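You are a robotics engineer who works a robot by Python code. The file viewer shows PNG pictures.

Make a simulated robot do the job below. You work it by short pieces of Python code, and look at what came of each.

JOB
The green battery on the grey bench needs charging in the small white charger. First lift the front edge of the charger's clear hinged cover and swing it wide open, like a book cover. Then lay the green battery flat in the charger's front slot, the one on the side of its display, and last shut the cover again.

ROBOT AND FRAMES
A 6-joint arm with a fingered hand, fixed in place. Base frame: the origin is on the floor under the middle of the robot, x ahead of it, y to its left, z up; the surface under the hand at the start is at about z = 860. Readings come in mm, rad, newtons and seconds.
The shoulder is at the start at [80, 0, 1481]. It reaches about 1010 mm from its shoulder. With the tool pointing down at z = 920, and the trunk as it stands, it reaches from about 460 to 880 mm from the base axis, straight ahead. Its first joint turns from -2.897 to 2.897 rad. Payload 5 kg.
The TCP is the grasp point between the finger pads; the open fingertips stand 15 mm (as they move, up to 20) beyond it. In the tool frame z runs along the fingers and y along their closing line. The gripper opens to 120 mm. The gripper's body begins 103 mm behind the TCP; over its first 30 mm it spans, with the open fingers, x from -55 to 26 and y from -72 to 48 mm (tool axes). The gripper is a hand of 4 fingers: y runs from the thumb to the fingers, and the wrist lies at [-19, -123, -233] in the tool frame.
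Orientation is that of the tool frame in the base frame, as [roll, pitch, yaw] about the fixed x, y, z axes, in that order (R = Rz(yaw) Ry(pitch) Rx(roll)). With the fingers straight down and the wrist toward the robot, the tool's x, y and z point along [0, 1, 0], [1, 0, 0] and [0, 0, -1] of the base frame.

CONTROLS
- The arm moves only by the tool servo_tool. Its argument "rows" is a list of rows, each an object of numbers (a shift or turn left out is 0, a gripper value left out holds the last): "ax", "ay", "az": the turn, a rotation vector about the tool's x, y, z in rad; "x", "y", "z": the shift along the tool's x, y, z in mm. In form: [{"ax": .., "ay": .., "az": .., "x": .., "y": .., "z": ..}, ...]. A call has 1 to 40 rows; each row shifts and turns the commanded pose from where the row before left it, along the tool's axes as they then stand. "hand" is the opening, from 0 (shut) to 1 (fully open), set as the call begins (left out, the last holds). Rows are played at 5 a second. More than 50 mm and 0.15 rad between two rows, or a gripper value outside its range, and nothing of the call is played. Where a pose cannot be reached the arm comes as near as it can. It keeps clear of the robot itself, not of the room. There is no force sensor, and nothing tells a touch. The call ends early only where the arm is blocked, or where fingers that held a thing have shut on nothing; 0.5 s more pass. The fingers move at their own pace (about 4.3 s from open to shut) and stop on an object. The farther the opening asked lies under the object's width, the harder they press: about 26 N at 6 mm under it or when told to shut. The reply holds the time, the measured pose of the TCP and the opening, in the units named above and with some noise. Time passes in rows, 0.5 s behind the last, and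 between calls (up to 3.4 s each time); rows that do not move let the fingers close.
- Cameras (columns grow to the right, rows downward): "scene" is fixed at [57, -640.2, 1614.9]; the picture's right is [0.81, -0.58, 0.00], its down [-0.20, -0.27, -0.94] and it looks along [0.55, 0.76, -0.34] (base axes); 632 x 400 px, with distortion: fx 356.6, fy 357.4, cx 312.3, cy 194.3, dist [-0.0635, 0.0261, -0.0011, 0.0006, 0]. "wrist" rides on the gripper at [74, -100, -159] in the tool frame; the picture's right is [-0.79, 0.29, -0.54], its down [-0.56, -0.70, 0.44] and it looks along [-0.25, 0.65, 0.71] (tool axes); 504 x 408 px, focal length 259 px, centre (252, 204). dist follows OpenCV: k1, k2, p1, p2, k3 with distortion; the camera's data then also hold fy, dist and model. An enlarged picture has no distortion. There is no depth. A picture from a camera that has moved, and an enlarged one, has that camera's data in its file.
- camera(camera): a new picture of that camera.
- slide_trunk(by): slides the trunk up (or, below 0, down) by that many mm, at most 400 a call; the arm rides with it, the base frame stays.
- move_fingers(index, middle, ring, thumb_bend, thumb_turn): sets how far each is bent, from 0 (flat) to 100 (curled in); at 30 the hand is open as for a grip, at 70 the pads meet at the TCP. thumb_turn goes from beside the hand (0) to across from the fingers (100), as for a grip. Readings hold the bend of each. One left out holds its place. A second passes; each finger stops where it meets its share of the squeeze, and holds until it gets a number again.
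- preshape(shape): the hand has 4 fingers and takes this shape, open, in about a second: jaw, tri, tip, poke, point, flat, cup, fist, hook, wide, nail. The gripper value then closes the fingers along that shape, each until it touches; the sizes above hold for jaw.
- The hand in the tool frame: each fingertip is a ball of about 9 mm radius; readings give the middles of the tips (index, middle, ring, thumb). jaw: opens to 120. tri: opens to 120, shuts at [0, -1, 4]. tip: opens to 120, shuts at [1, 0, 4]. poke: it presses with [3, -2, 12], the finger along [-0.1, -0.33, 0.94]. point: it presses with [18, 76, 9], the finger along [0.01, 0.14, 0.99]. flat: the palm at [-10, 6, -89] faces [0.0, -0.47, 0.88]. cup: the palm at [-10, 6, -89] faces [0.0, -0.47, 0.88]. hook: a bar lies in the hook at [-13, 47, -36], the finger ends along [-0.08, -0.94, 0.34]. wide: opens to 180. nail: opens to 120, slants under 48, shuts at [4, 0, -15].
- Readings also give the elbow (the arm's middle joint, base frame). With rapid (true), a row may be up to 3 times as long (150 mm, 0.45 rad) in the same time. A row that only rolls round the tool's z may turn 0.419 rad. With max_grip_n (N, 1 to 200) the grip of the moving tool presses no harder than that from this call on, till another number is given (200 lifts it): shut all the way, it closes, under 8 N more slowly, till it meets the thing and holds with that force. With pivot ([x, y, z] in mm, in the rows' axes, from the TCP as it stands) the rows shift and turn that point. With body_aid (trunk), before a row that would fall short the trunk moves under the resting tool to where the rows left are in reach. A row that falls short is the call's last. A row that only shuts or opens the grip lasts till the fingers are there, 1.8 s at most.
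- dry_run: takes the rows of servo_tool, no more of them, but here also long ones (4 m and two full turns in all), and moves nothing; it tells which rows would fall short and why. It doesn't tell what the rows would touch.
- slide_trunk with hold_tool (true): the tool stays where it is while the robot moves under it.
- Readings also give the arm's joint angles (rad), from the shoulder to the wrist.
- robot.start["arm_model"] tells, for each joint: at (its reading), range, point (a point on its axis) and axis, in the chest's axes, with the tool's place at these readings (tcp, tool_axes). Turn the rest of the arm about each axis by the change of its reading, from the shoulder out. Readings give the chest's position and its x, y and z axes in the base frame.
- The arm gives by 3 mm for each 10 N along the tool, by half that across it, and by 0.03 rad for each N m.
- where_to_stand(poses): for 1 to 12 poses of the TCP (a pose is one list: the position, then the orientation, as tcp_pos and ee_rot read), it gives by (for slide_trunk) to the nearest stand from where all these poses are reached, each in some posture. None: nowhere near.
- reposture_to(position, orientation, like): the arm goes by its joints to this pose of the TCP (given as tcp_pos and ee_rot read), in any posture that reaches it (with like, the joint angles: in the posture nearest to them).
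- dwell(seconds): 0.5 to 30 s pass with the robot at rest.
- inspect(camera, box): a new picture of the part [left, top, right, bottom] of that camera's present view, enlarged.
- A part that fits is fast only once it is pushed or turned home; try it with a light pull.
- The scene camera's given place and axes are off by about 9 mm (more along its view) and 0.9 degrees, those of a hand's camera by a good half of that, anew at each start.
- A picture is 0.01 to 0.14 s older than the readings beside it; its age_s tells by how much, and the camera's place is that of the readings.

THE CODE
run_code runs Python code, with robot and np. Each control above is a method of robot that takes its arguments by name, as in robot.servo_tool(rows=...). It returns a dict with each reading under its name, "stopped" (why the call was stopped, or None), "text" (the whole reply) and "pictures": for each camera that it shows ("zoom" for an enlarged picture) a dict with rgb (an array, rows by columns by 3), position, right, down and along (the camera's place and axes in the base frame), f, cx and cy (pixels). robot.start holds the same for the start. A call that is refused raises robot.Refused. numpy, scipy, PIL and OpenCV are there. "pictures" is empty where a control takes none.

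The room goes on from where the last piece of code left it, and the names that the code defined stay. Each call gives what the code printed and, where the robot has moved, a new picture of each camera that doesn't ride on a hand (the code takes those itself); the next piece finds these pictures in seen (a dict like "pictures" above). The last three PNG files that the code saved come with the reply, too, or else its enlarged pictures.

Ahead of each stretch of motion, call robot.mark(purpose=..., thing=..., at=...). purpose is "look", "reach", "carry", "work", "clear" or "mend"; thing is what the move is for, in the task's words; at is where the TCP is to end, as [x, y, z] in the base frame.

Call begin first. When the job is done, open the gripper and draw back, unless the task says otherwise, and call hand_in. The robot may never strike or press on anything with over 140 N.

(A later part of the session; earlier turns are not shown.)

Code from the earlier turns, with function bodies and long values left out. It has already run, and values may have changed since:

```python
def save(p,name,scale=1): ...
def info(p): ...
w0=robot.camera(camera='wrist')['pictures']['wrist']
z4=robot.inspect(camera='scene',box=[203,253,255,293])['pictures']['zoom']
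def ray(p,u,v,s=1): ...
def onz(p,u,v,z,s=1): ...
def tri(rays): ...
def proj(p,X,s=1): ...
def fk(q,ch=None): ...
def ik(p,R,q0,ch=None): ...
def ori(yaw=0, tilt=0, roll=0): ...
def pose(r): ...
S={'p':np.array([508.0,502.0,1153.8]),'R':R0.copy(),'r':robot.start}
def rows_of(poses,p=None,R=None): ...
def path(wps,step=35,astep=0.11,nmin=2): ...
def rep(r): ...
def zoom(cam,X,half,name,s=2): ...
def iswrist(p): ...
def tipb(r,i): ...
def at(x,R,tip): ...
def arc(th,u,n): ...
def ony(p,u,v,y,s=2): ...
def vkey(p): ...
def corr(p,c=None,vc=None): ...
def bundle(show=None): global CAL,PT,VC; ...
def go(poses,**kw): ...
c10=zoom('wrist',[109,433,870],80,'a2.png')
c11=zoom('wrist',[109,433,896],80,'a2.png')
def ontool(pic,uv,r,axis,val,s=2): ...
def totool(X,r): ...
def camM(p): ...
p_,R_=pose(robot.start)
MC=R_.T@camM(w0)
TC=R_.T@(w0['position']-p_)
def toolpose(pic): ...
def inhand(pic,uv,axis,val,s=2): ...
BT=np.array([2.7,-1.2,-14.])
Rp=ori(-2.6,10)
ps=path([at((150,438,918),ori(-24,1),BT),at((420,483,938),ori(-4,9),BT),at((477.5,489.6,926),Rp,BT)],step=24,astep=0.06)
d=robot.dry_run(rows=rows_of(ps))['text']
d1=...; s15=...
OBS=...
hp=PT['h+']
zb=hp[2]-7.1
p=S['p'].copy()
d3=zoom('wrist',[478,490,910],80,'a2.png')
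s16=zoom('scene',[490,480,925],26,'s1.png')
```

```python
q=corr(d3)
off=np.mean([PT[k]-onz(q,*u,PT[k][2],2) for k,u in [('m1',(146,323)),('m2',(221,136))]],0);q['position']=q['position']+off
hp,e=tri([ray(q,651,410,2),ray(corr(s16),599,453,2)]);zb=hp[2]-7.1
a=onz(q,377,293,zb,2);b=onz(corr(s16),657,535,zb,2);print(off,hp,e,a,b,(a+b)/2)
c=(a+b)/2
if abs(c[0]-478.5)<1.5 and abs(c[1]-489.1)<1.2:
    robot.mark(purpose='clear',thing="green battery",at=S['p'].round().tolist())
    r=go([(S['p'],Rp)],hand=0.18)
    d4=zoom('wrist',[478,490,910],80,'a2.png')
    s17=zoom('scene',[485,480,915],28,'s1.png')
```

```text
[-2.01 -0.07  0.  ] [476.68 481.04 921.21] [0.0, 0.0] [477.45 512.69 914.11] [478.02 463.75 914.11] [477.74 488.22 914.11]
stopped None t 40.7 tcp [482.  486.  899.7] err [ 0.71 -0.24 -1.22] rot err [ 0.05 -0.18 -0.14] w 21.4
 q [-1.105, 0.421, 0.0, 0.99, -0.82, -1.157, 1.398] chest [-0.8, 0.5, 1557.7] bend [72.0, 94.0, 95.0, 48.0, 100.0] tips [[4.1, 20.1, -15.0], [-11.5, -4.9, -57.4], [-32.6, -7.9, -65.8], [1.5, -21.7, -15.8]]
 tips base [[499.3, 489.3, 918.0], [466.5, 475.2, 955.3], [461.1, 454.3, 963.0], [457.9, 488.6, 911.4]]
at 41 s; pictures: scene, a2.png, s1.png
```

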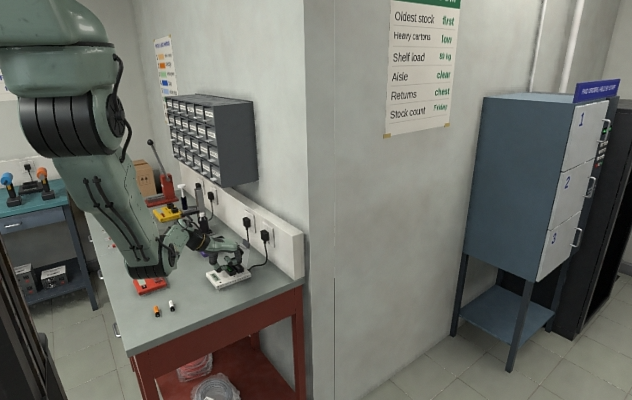

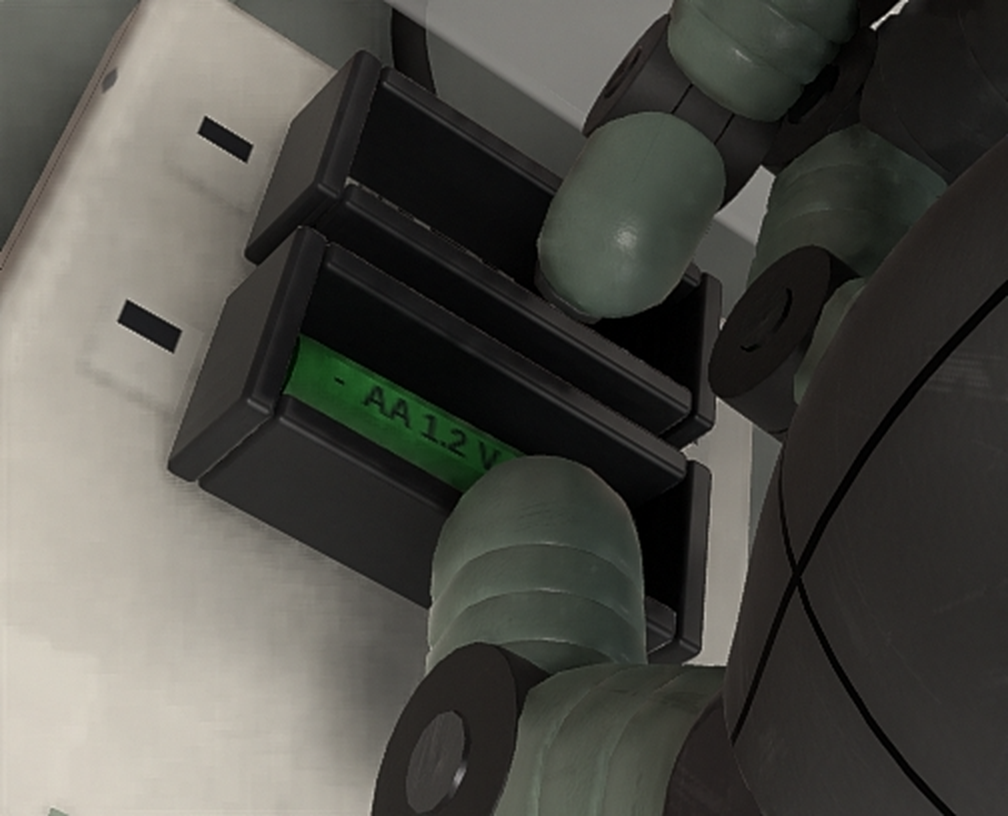

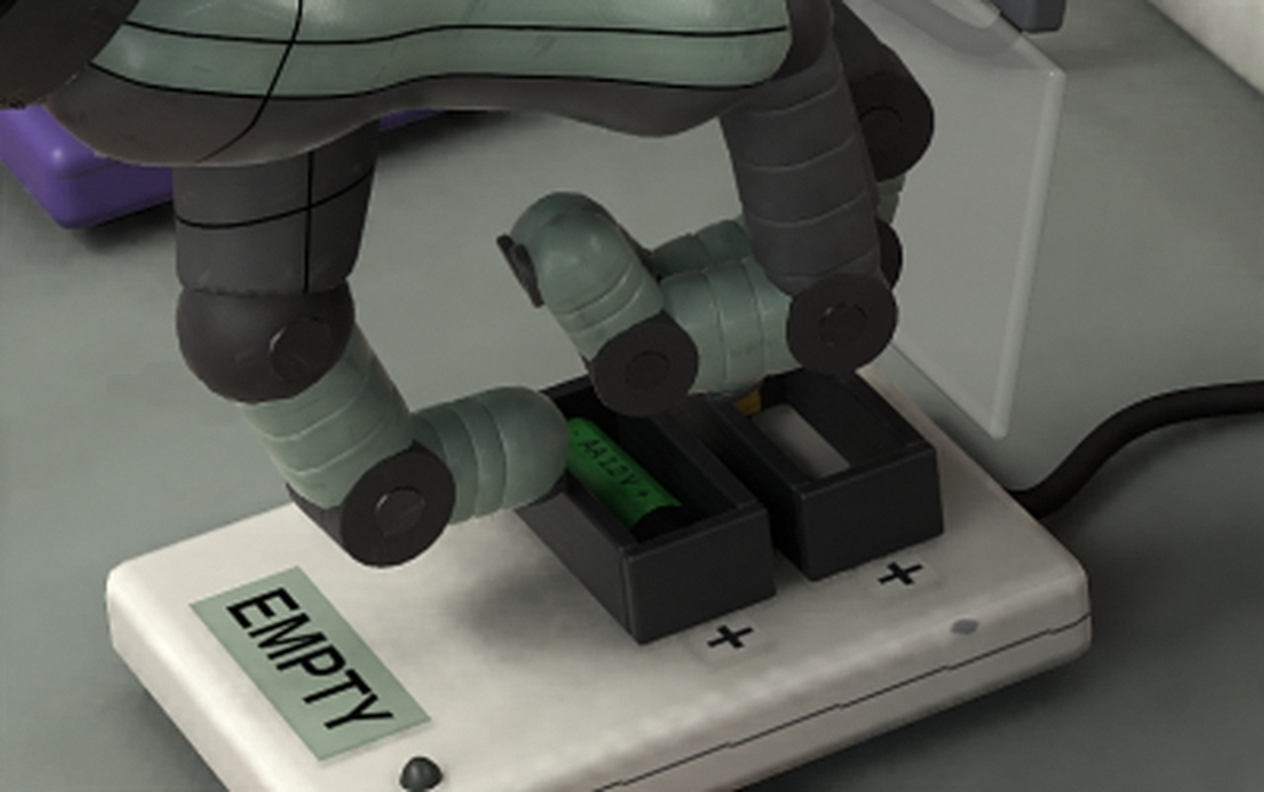

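```python
print(tri([ray(corr(d4),340,382,2),ray(corr(s17),577,431,2)]),onz(corr(s17),643,496,900,2))
print('hinge',ony(s16,1004,498,450),ony(s16,1070,104,450))
Rc=ori(0,3)
robot.mark(purpose='reach',thing="charger's clear hinged cover",at=[523,487,982])
ps=path([((478,486.3,935),ori(-2,9)),((480,486.5,992),ori(-1,7)),((496,487,1014),ori(0,5)),((522,487,1015),Rc)],step=18)
r=go(ps,hand=0.68)
d5=zoom('wrist',[540,490,980],110,'a2.png')
s18=zoom('scene',[520,485,965],48,'s1.png')
```

```text
(array([477.72, 508.64, 899.93]), [0.2, 0.2]) [477.84 481.1  900.  ]
hinge [530.79 450.   907.38] [548.37 450.   972.6 ]
stopped None t 43.6 tcp [ 520.8  486.  1015.7] err [-1.2 -1.   0.7] rot err [-0.11 -0.07  0.01] w 79.3
 q [-0.991, 0.468, 0.0, 1.307, -0.581, -1.382, 0.986] chest [-0.9, 0.6, 1557.7] bend [43.0, 93.0, 95.0, 44.0, 100.0] tips [[-0.1, 48.9, 4.8], [-11.8, -5.4, -56.0], [-32.6, -7.9, -65.8], [-0.2, -51.2, 1.9]]
 tips base [[569.9, 485.9, 1013.5], [512.4, 474.3, 1071.4], [509.4, 453.5, 1081.0], [469.8, 485.8, 1011.1]]
at 44 s; pictures: scene, a2.png, s1.png
```

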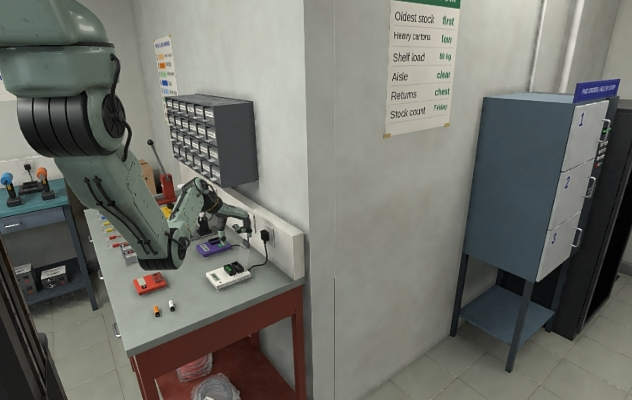

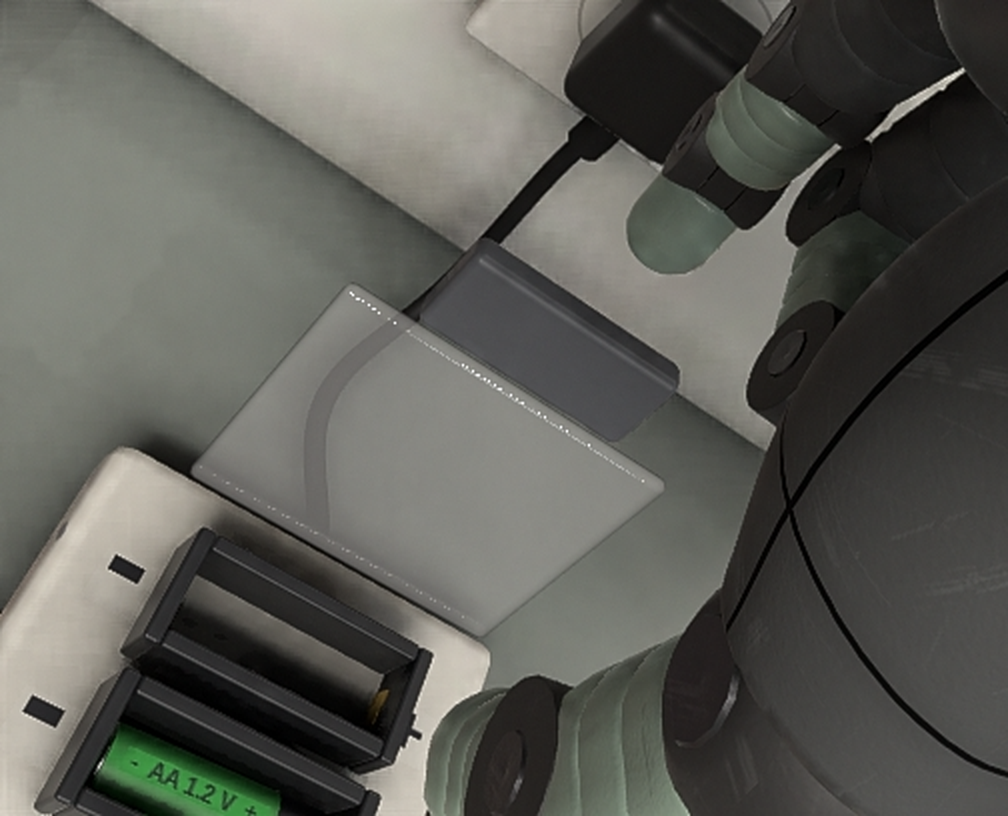

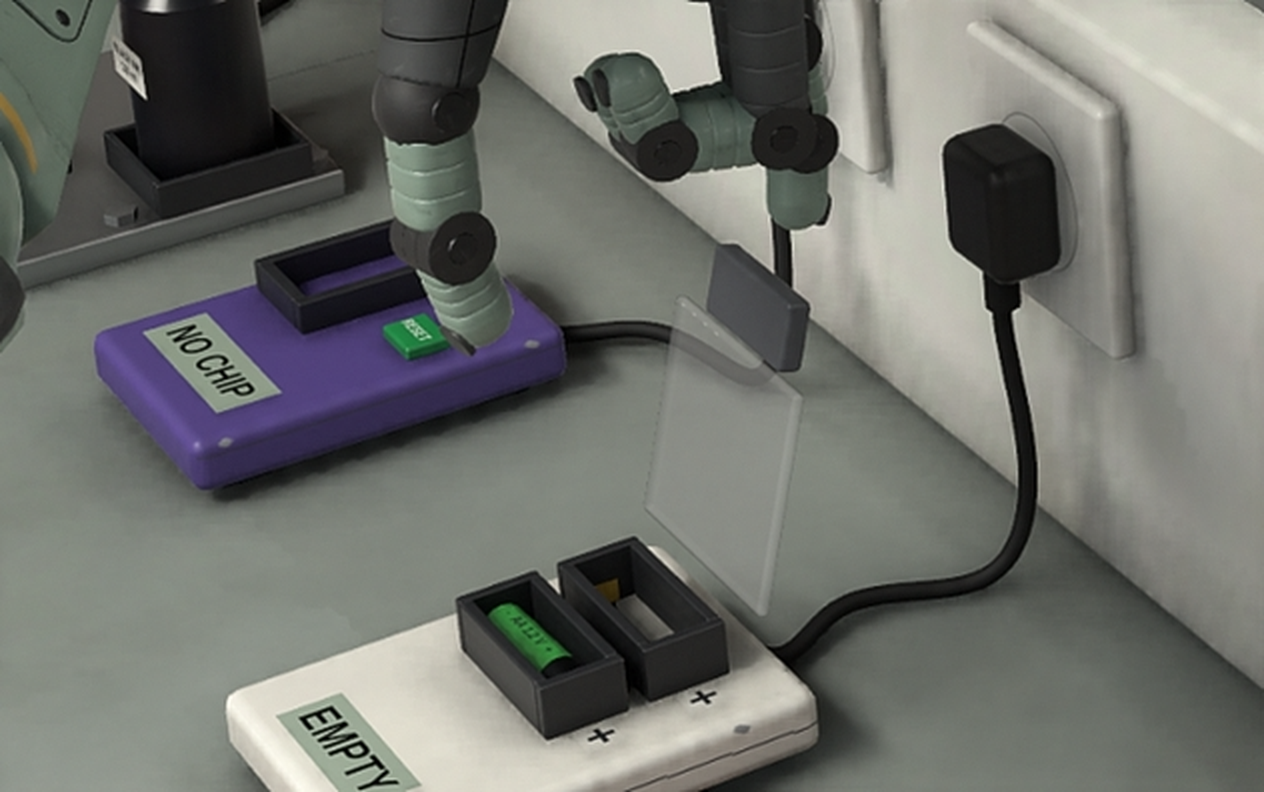

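```python
TIP=np.array(S['r']['fingertips'][0]);H=np.array([530.3,489.5,906.5])
robot.mark(purpose='work',thing="charger's clear hinged cover",at=at(arc(0,81,16),Rc,TIP)[0].round().tolist())
ps=[at(x,Rc,TIP) for x in [(573.5,488,1008),(575.5,489,997),(574,489.5,986)]]+[at(arc(t,81,16),Rc,TIP) for t in [105,98,90,81,71,61,51,41,31,22,14,8,5]]
r=go(ps)
d6=zoom('wrist',[470,490,910],90,'a2.png')
s19=zoom('scene',[470,485,915],32,'s1.png')
```

```text
stopped None t 47.1 tcp [403.  489.9 931.3] err [ 1.08  0.3  -0.43] rot err [-0.17 -0.07 -0.05] w 79.6
 q [-1.192, 0.321, 0.0, 1.288, -0.66, -1.365, 1.25] chest [-0.8, 0.5, 1557.7] bend [42.0, 93.0, 95.0, 44.0, 100.0] tips [[0.3, 50.0, 4.9], [-11.8, -5.4, -56.0], [-32.6, -7.9, -65.8], [-0.2, -51.2, 1.9]]
 tips base [[453.2, 490.2, 929.1], [394.6, 478.3, 987.0], [391.6, 457.5, 996.7], [352.0, 489.7, 926.7]]
at 48 s; pictures: scene, a2.png, s1.png
```

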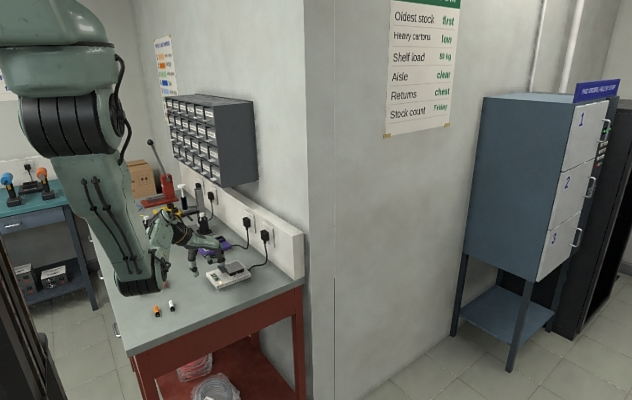

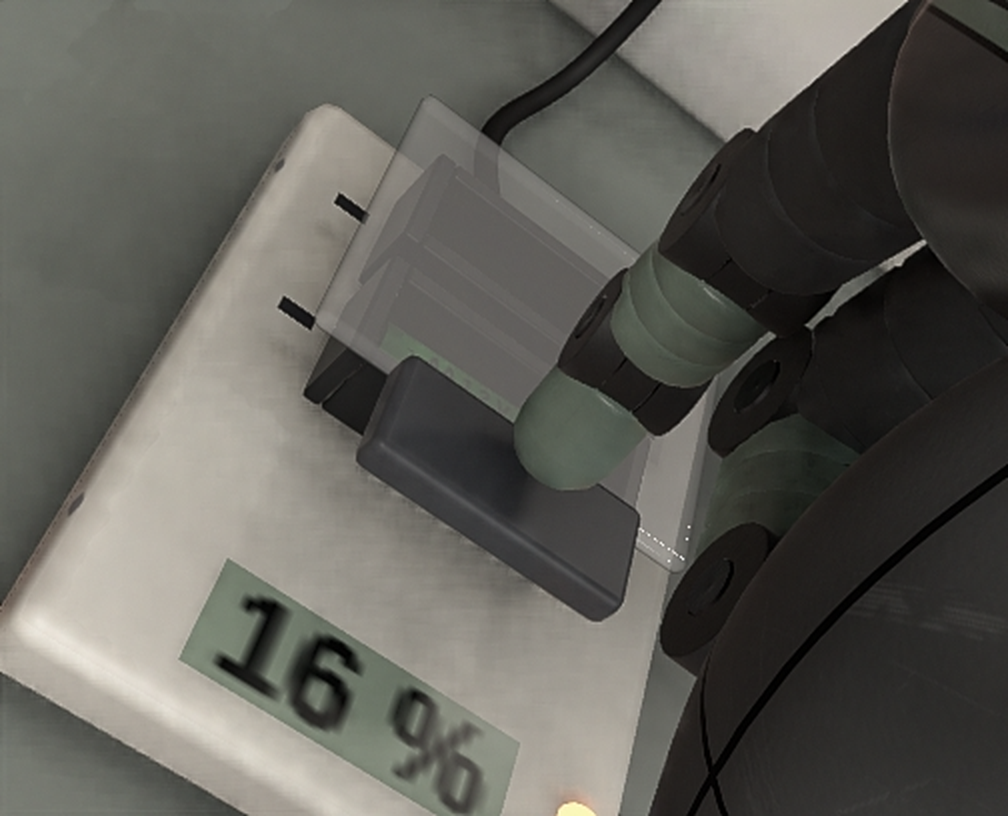

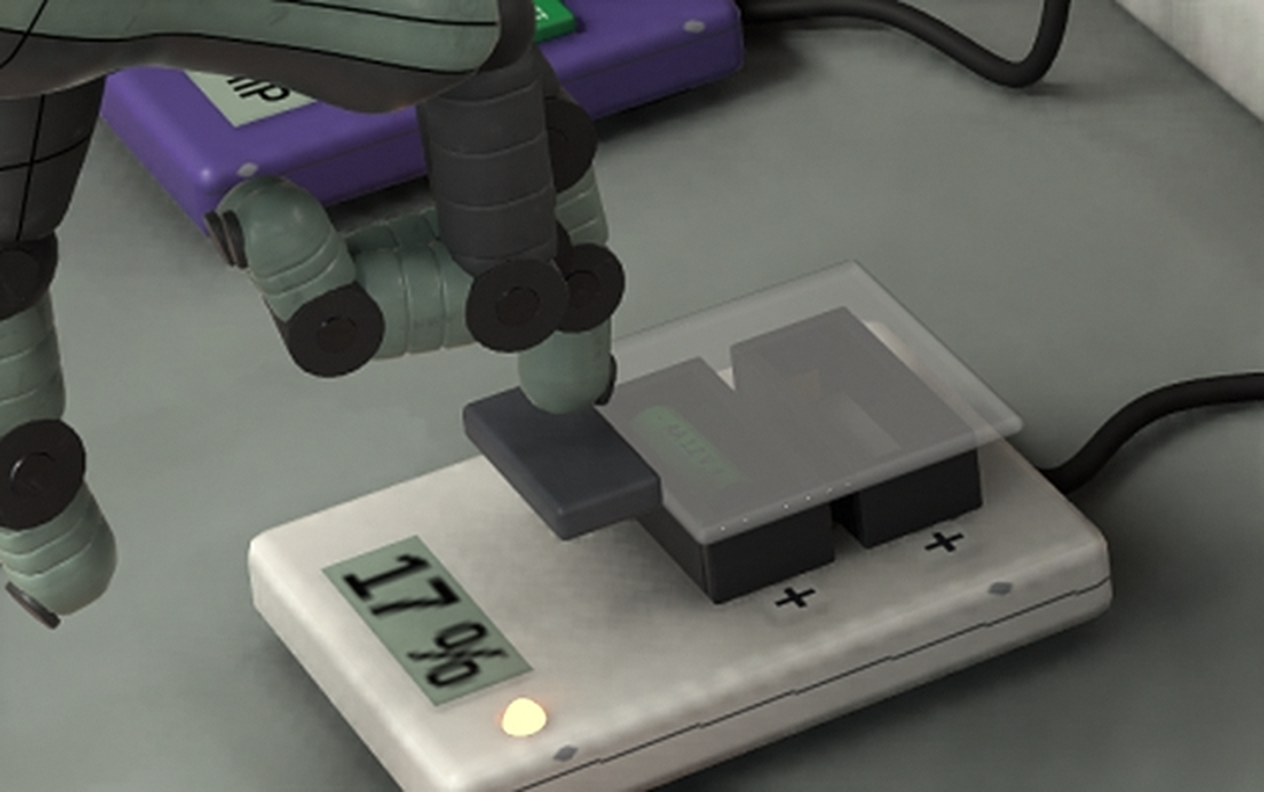

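```python
now=[ony(s19,702,533,450.3),ony(s19,559,515,465.7)];was=[ony(z4,640,393,450.3),ony(z4,498,372,465.7)]
print(now,was)
if max(abs(a[2]-b[2]) for a,b in zip(now,was))<1.0:
    robot.mark(purpose='clear',thing="charger's clear hinged cover",at=[390,490,1070])
    r=go(path([((390,490,1070),ori(0,0))],step=28),hand=1.0,max_grip_n=200)
    e1=zoom('wrist',[470,490,900],70,'a2.png')
    e2=robot.inspect(camera='scene',box=[100,200,300,350])['pictures']['zoom'];save(e2,'z1.png',2)
    e3=zoom('scene',[480,560,900],42,'s1.png')
```

```text
[array([461.44, 450.3 , 908.16]), array([439.24, 465.7 , 913.2 ])] [array([460.53, 450.3 , 908.04]), array([439.29, 465.7 , 913.25])]
stopped None t 49.6 tcp [ 389.2  489.8 1071.5] err [-0.8 -0.2  1.5] rot err [ 0.11 -0.43  0.07] w 117.6
 q [-1.196, 0.365, 0.0, 1.653, -0.607, -1.712, 1.012] chest [-0.9, 0.6, 1557.7] bend [31.0, 93.0, 95.0, 30.0, 97.0] tips [[0.9, 66.8, 3.4], [-11.8, -5.4, -56.0], [-32.6, -7.9, -65.8], [-0.2, -69.3, 2.2]]
 tips base [[456.0, 490.8, 1068.6], [383.4, 477.9, 1127.4], [380.8, 457.1, 1137.2], [319.9, 489.5, 1068.8]]
at 50 s; pictures: scene, a2.png, z1.png, s1.png
```

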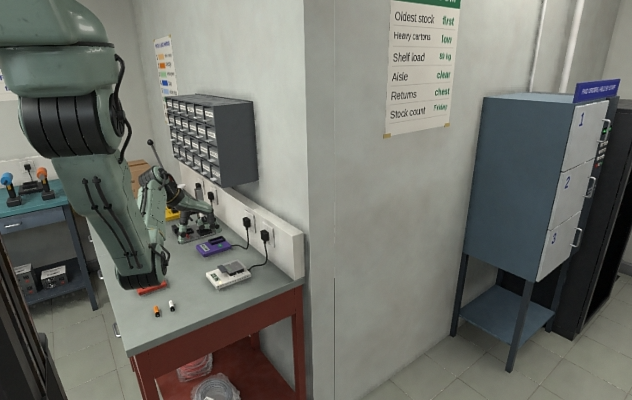

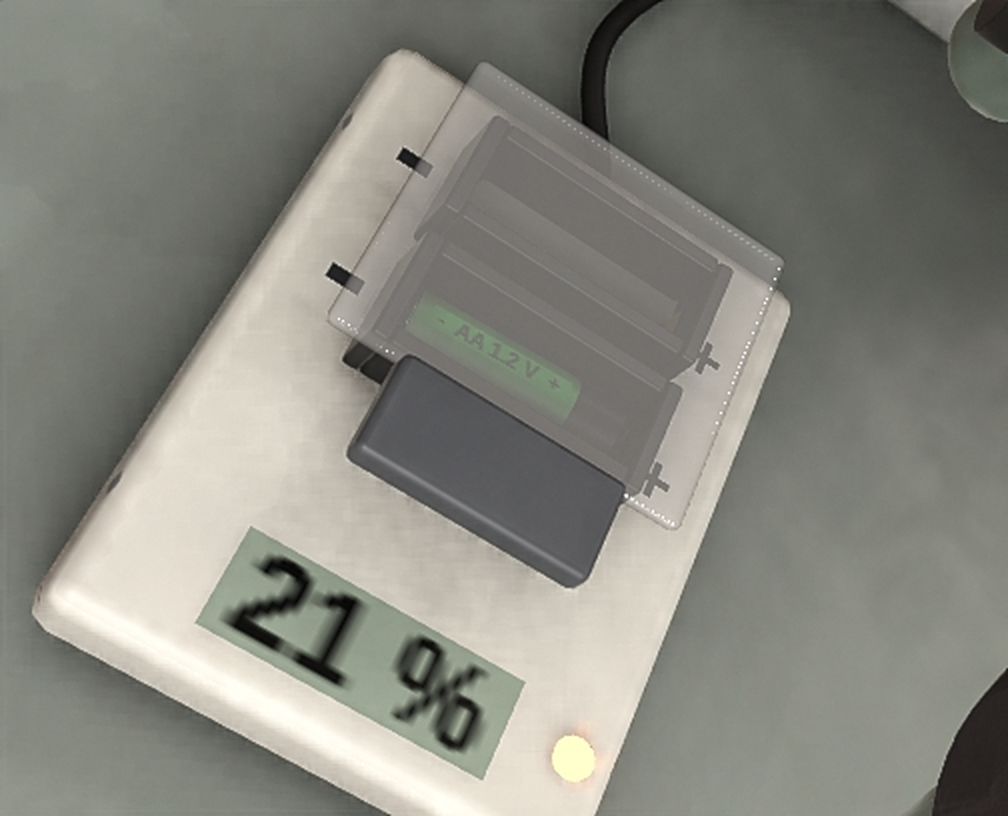

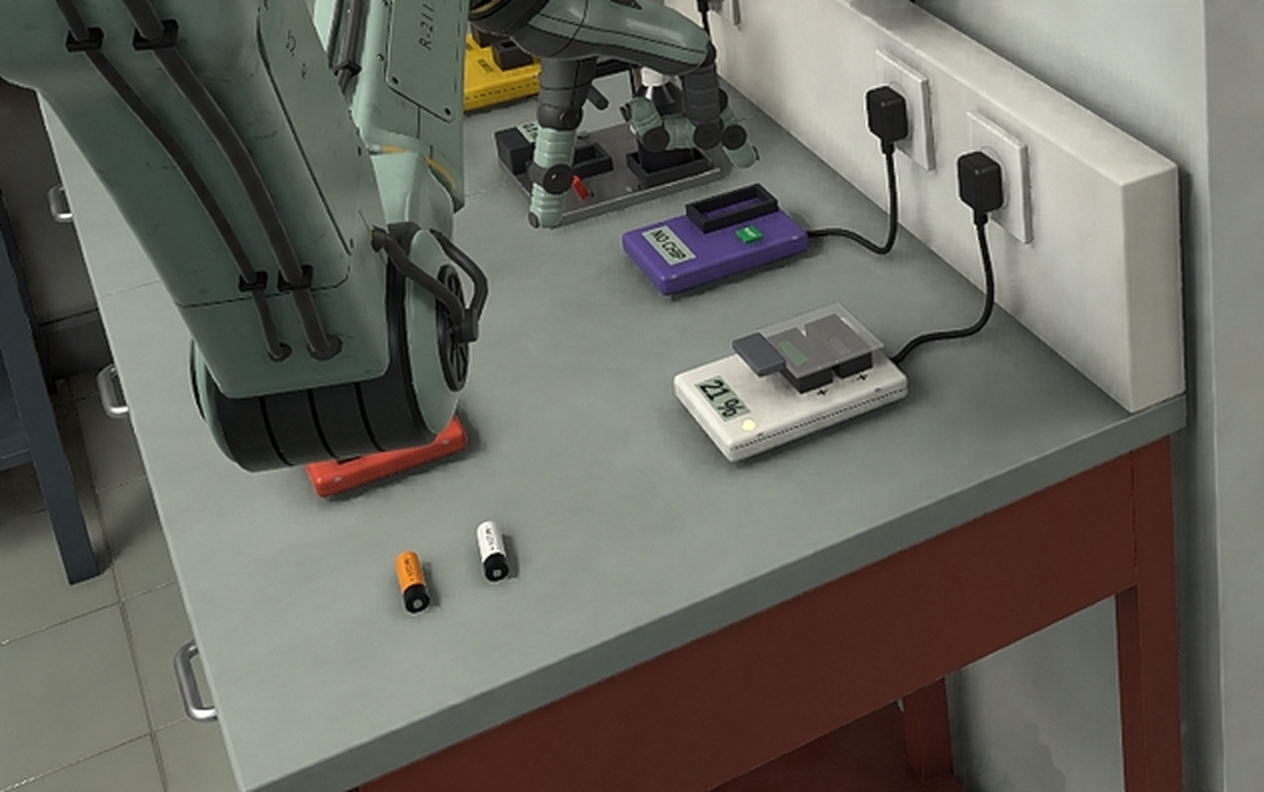

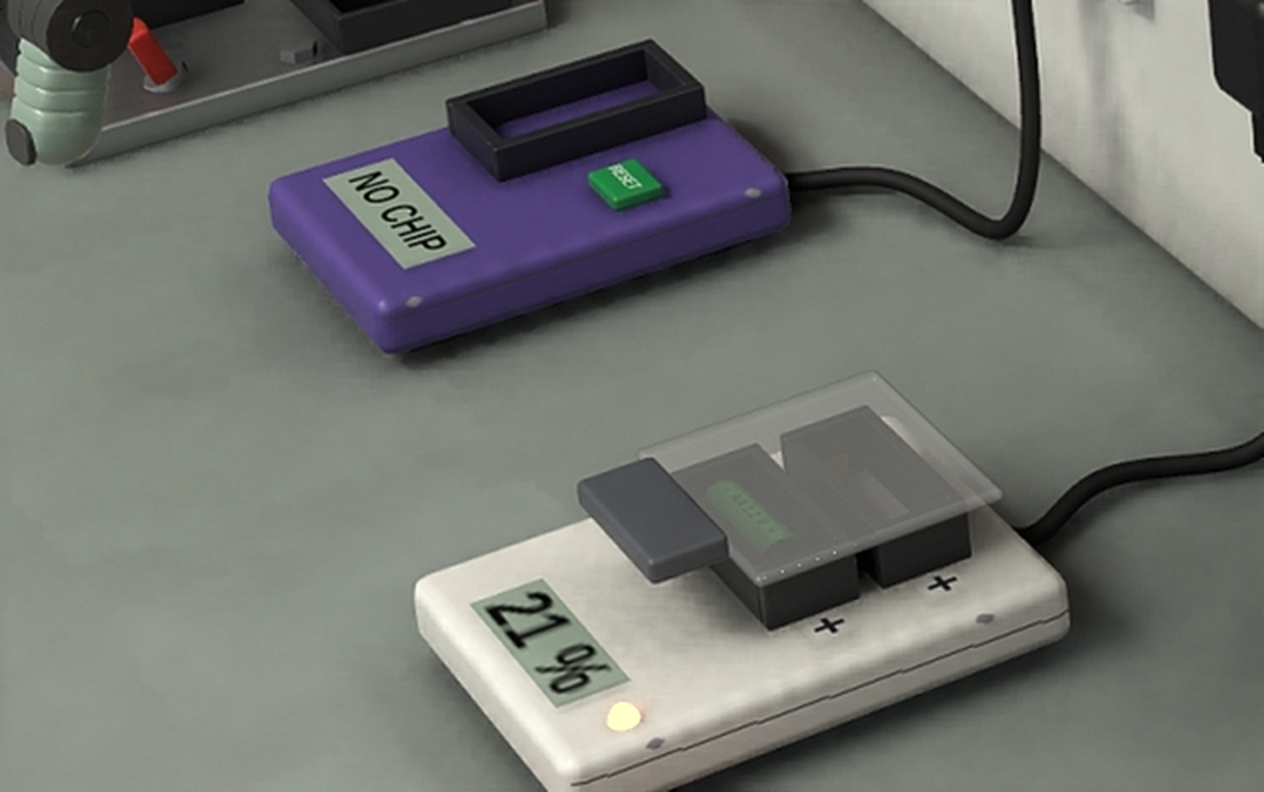

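Request:
hand_in()

```text
Handed in.
```

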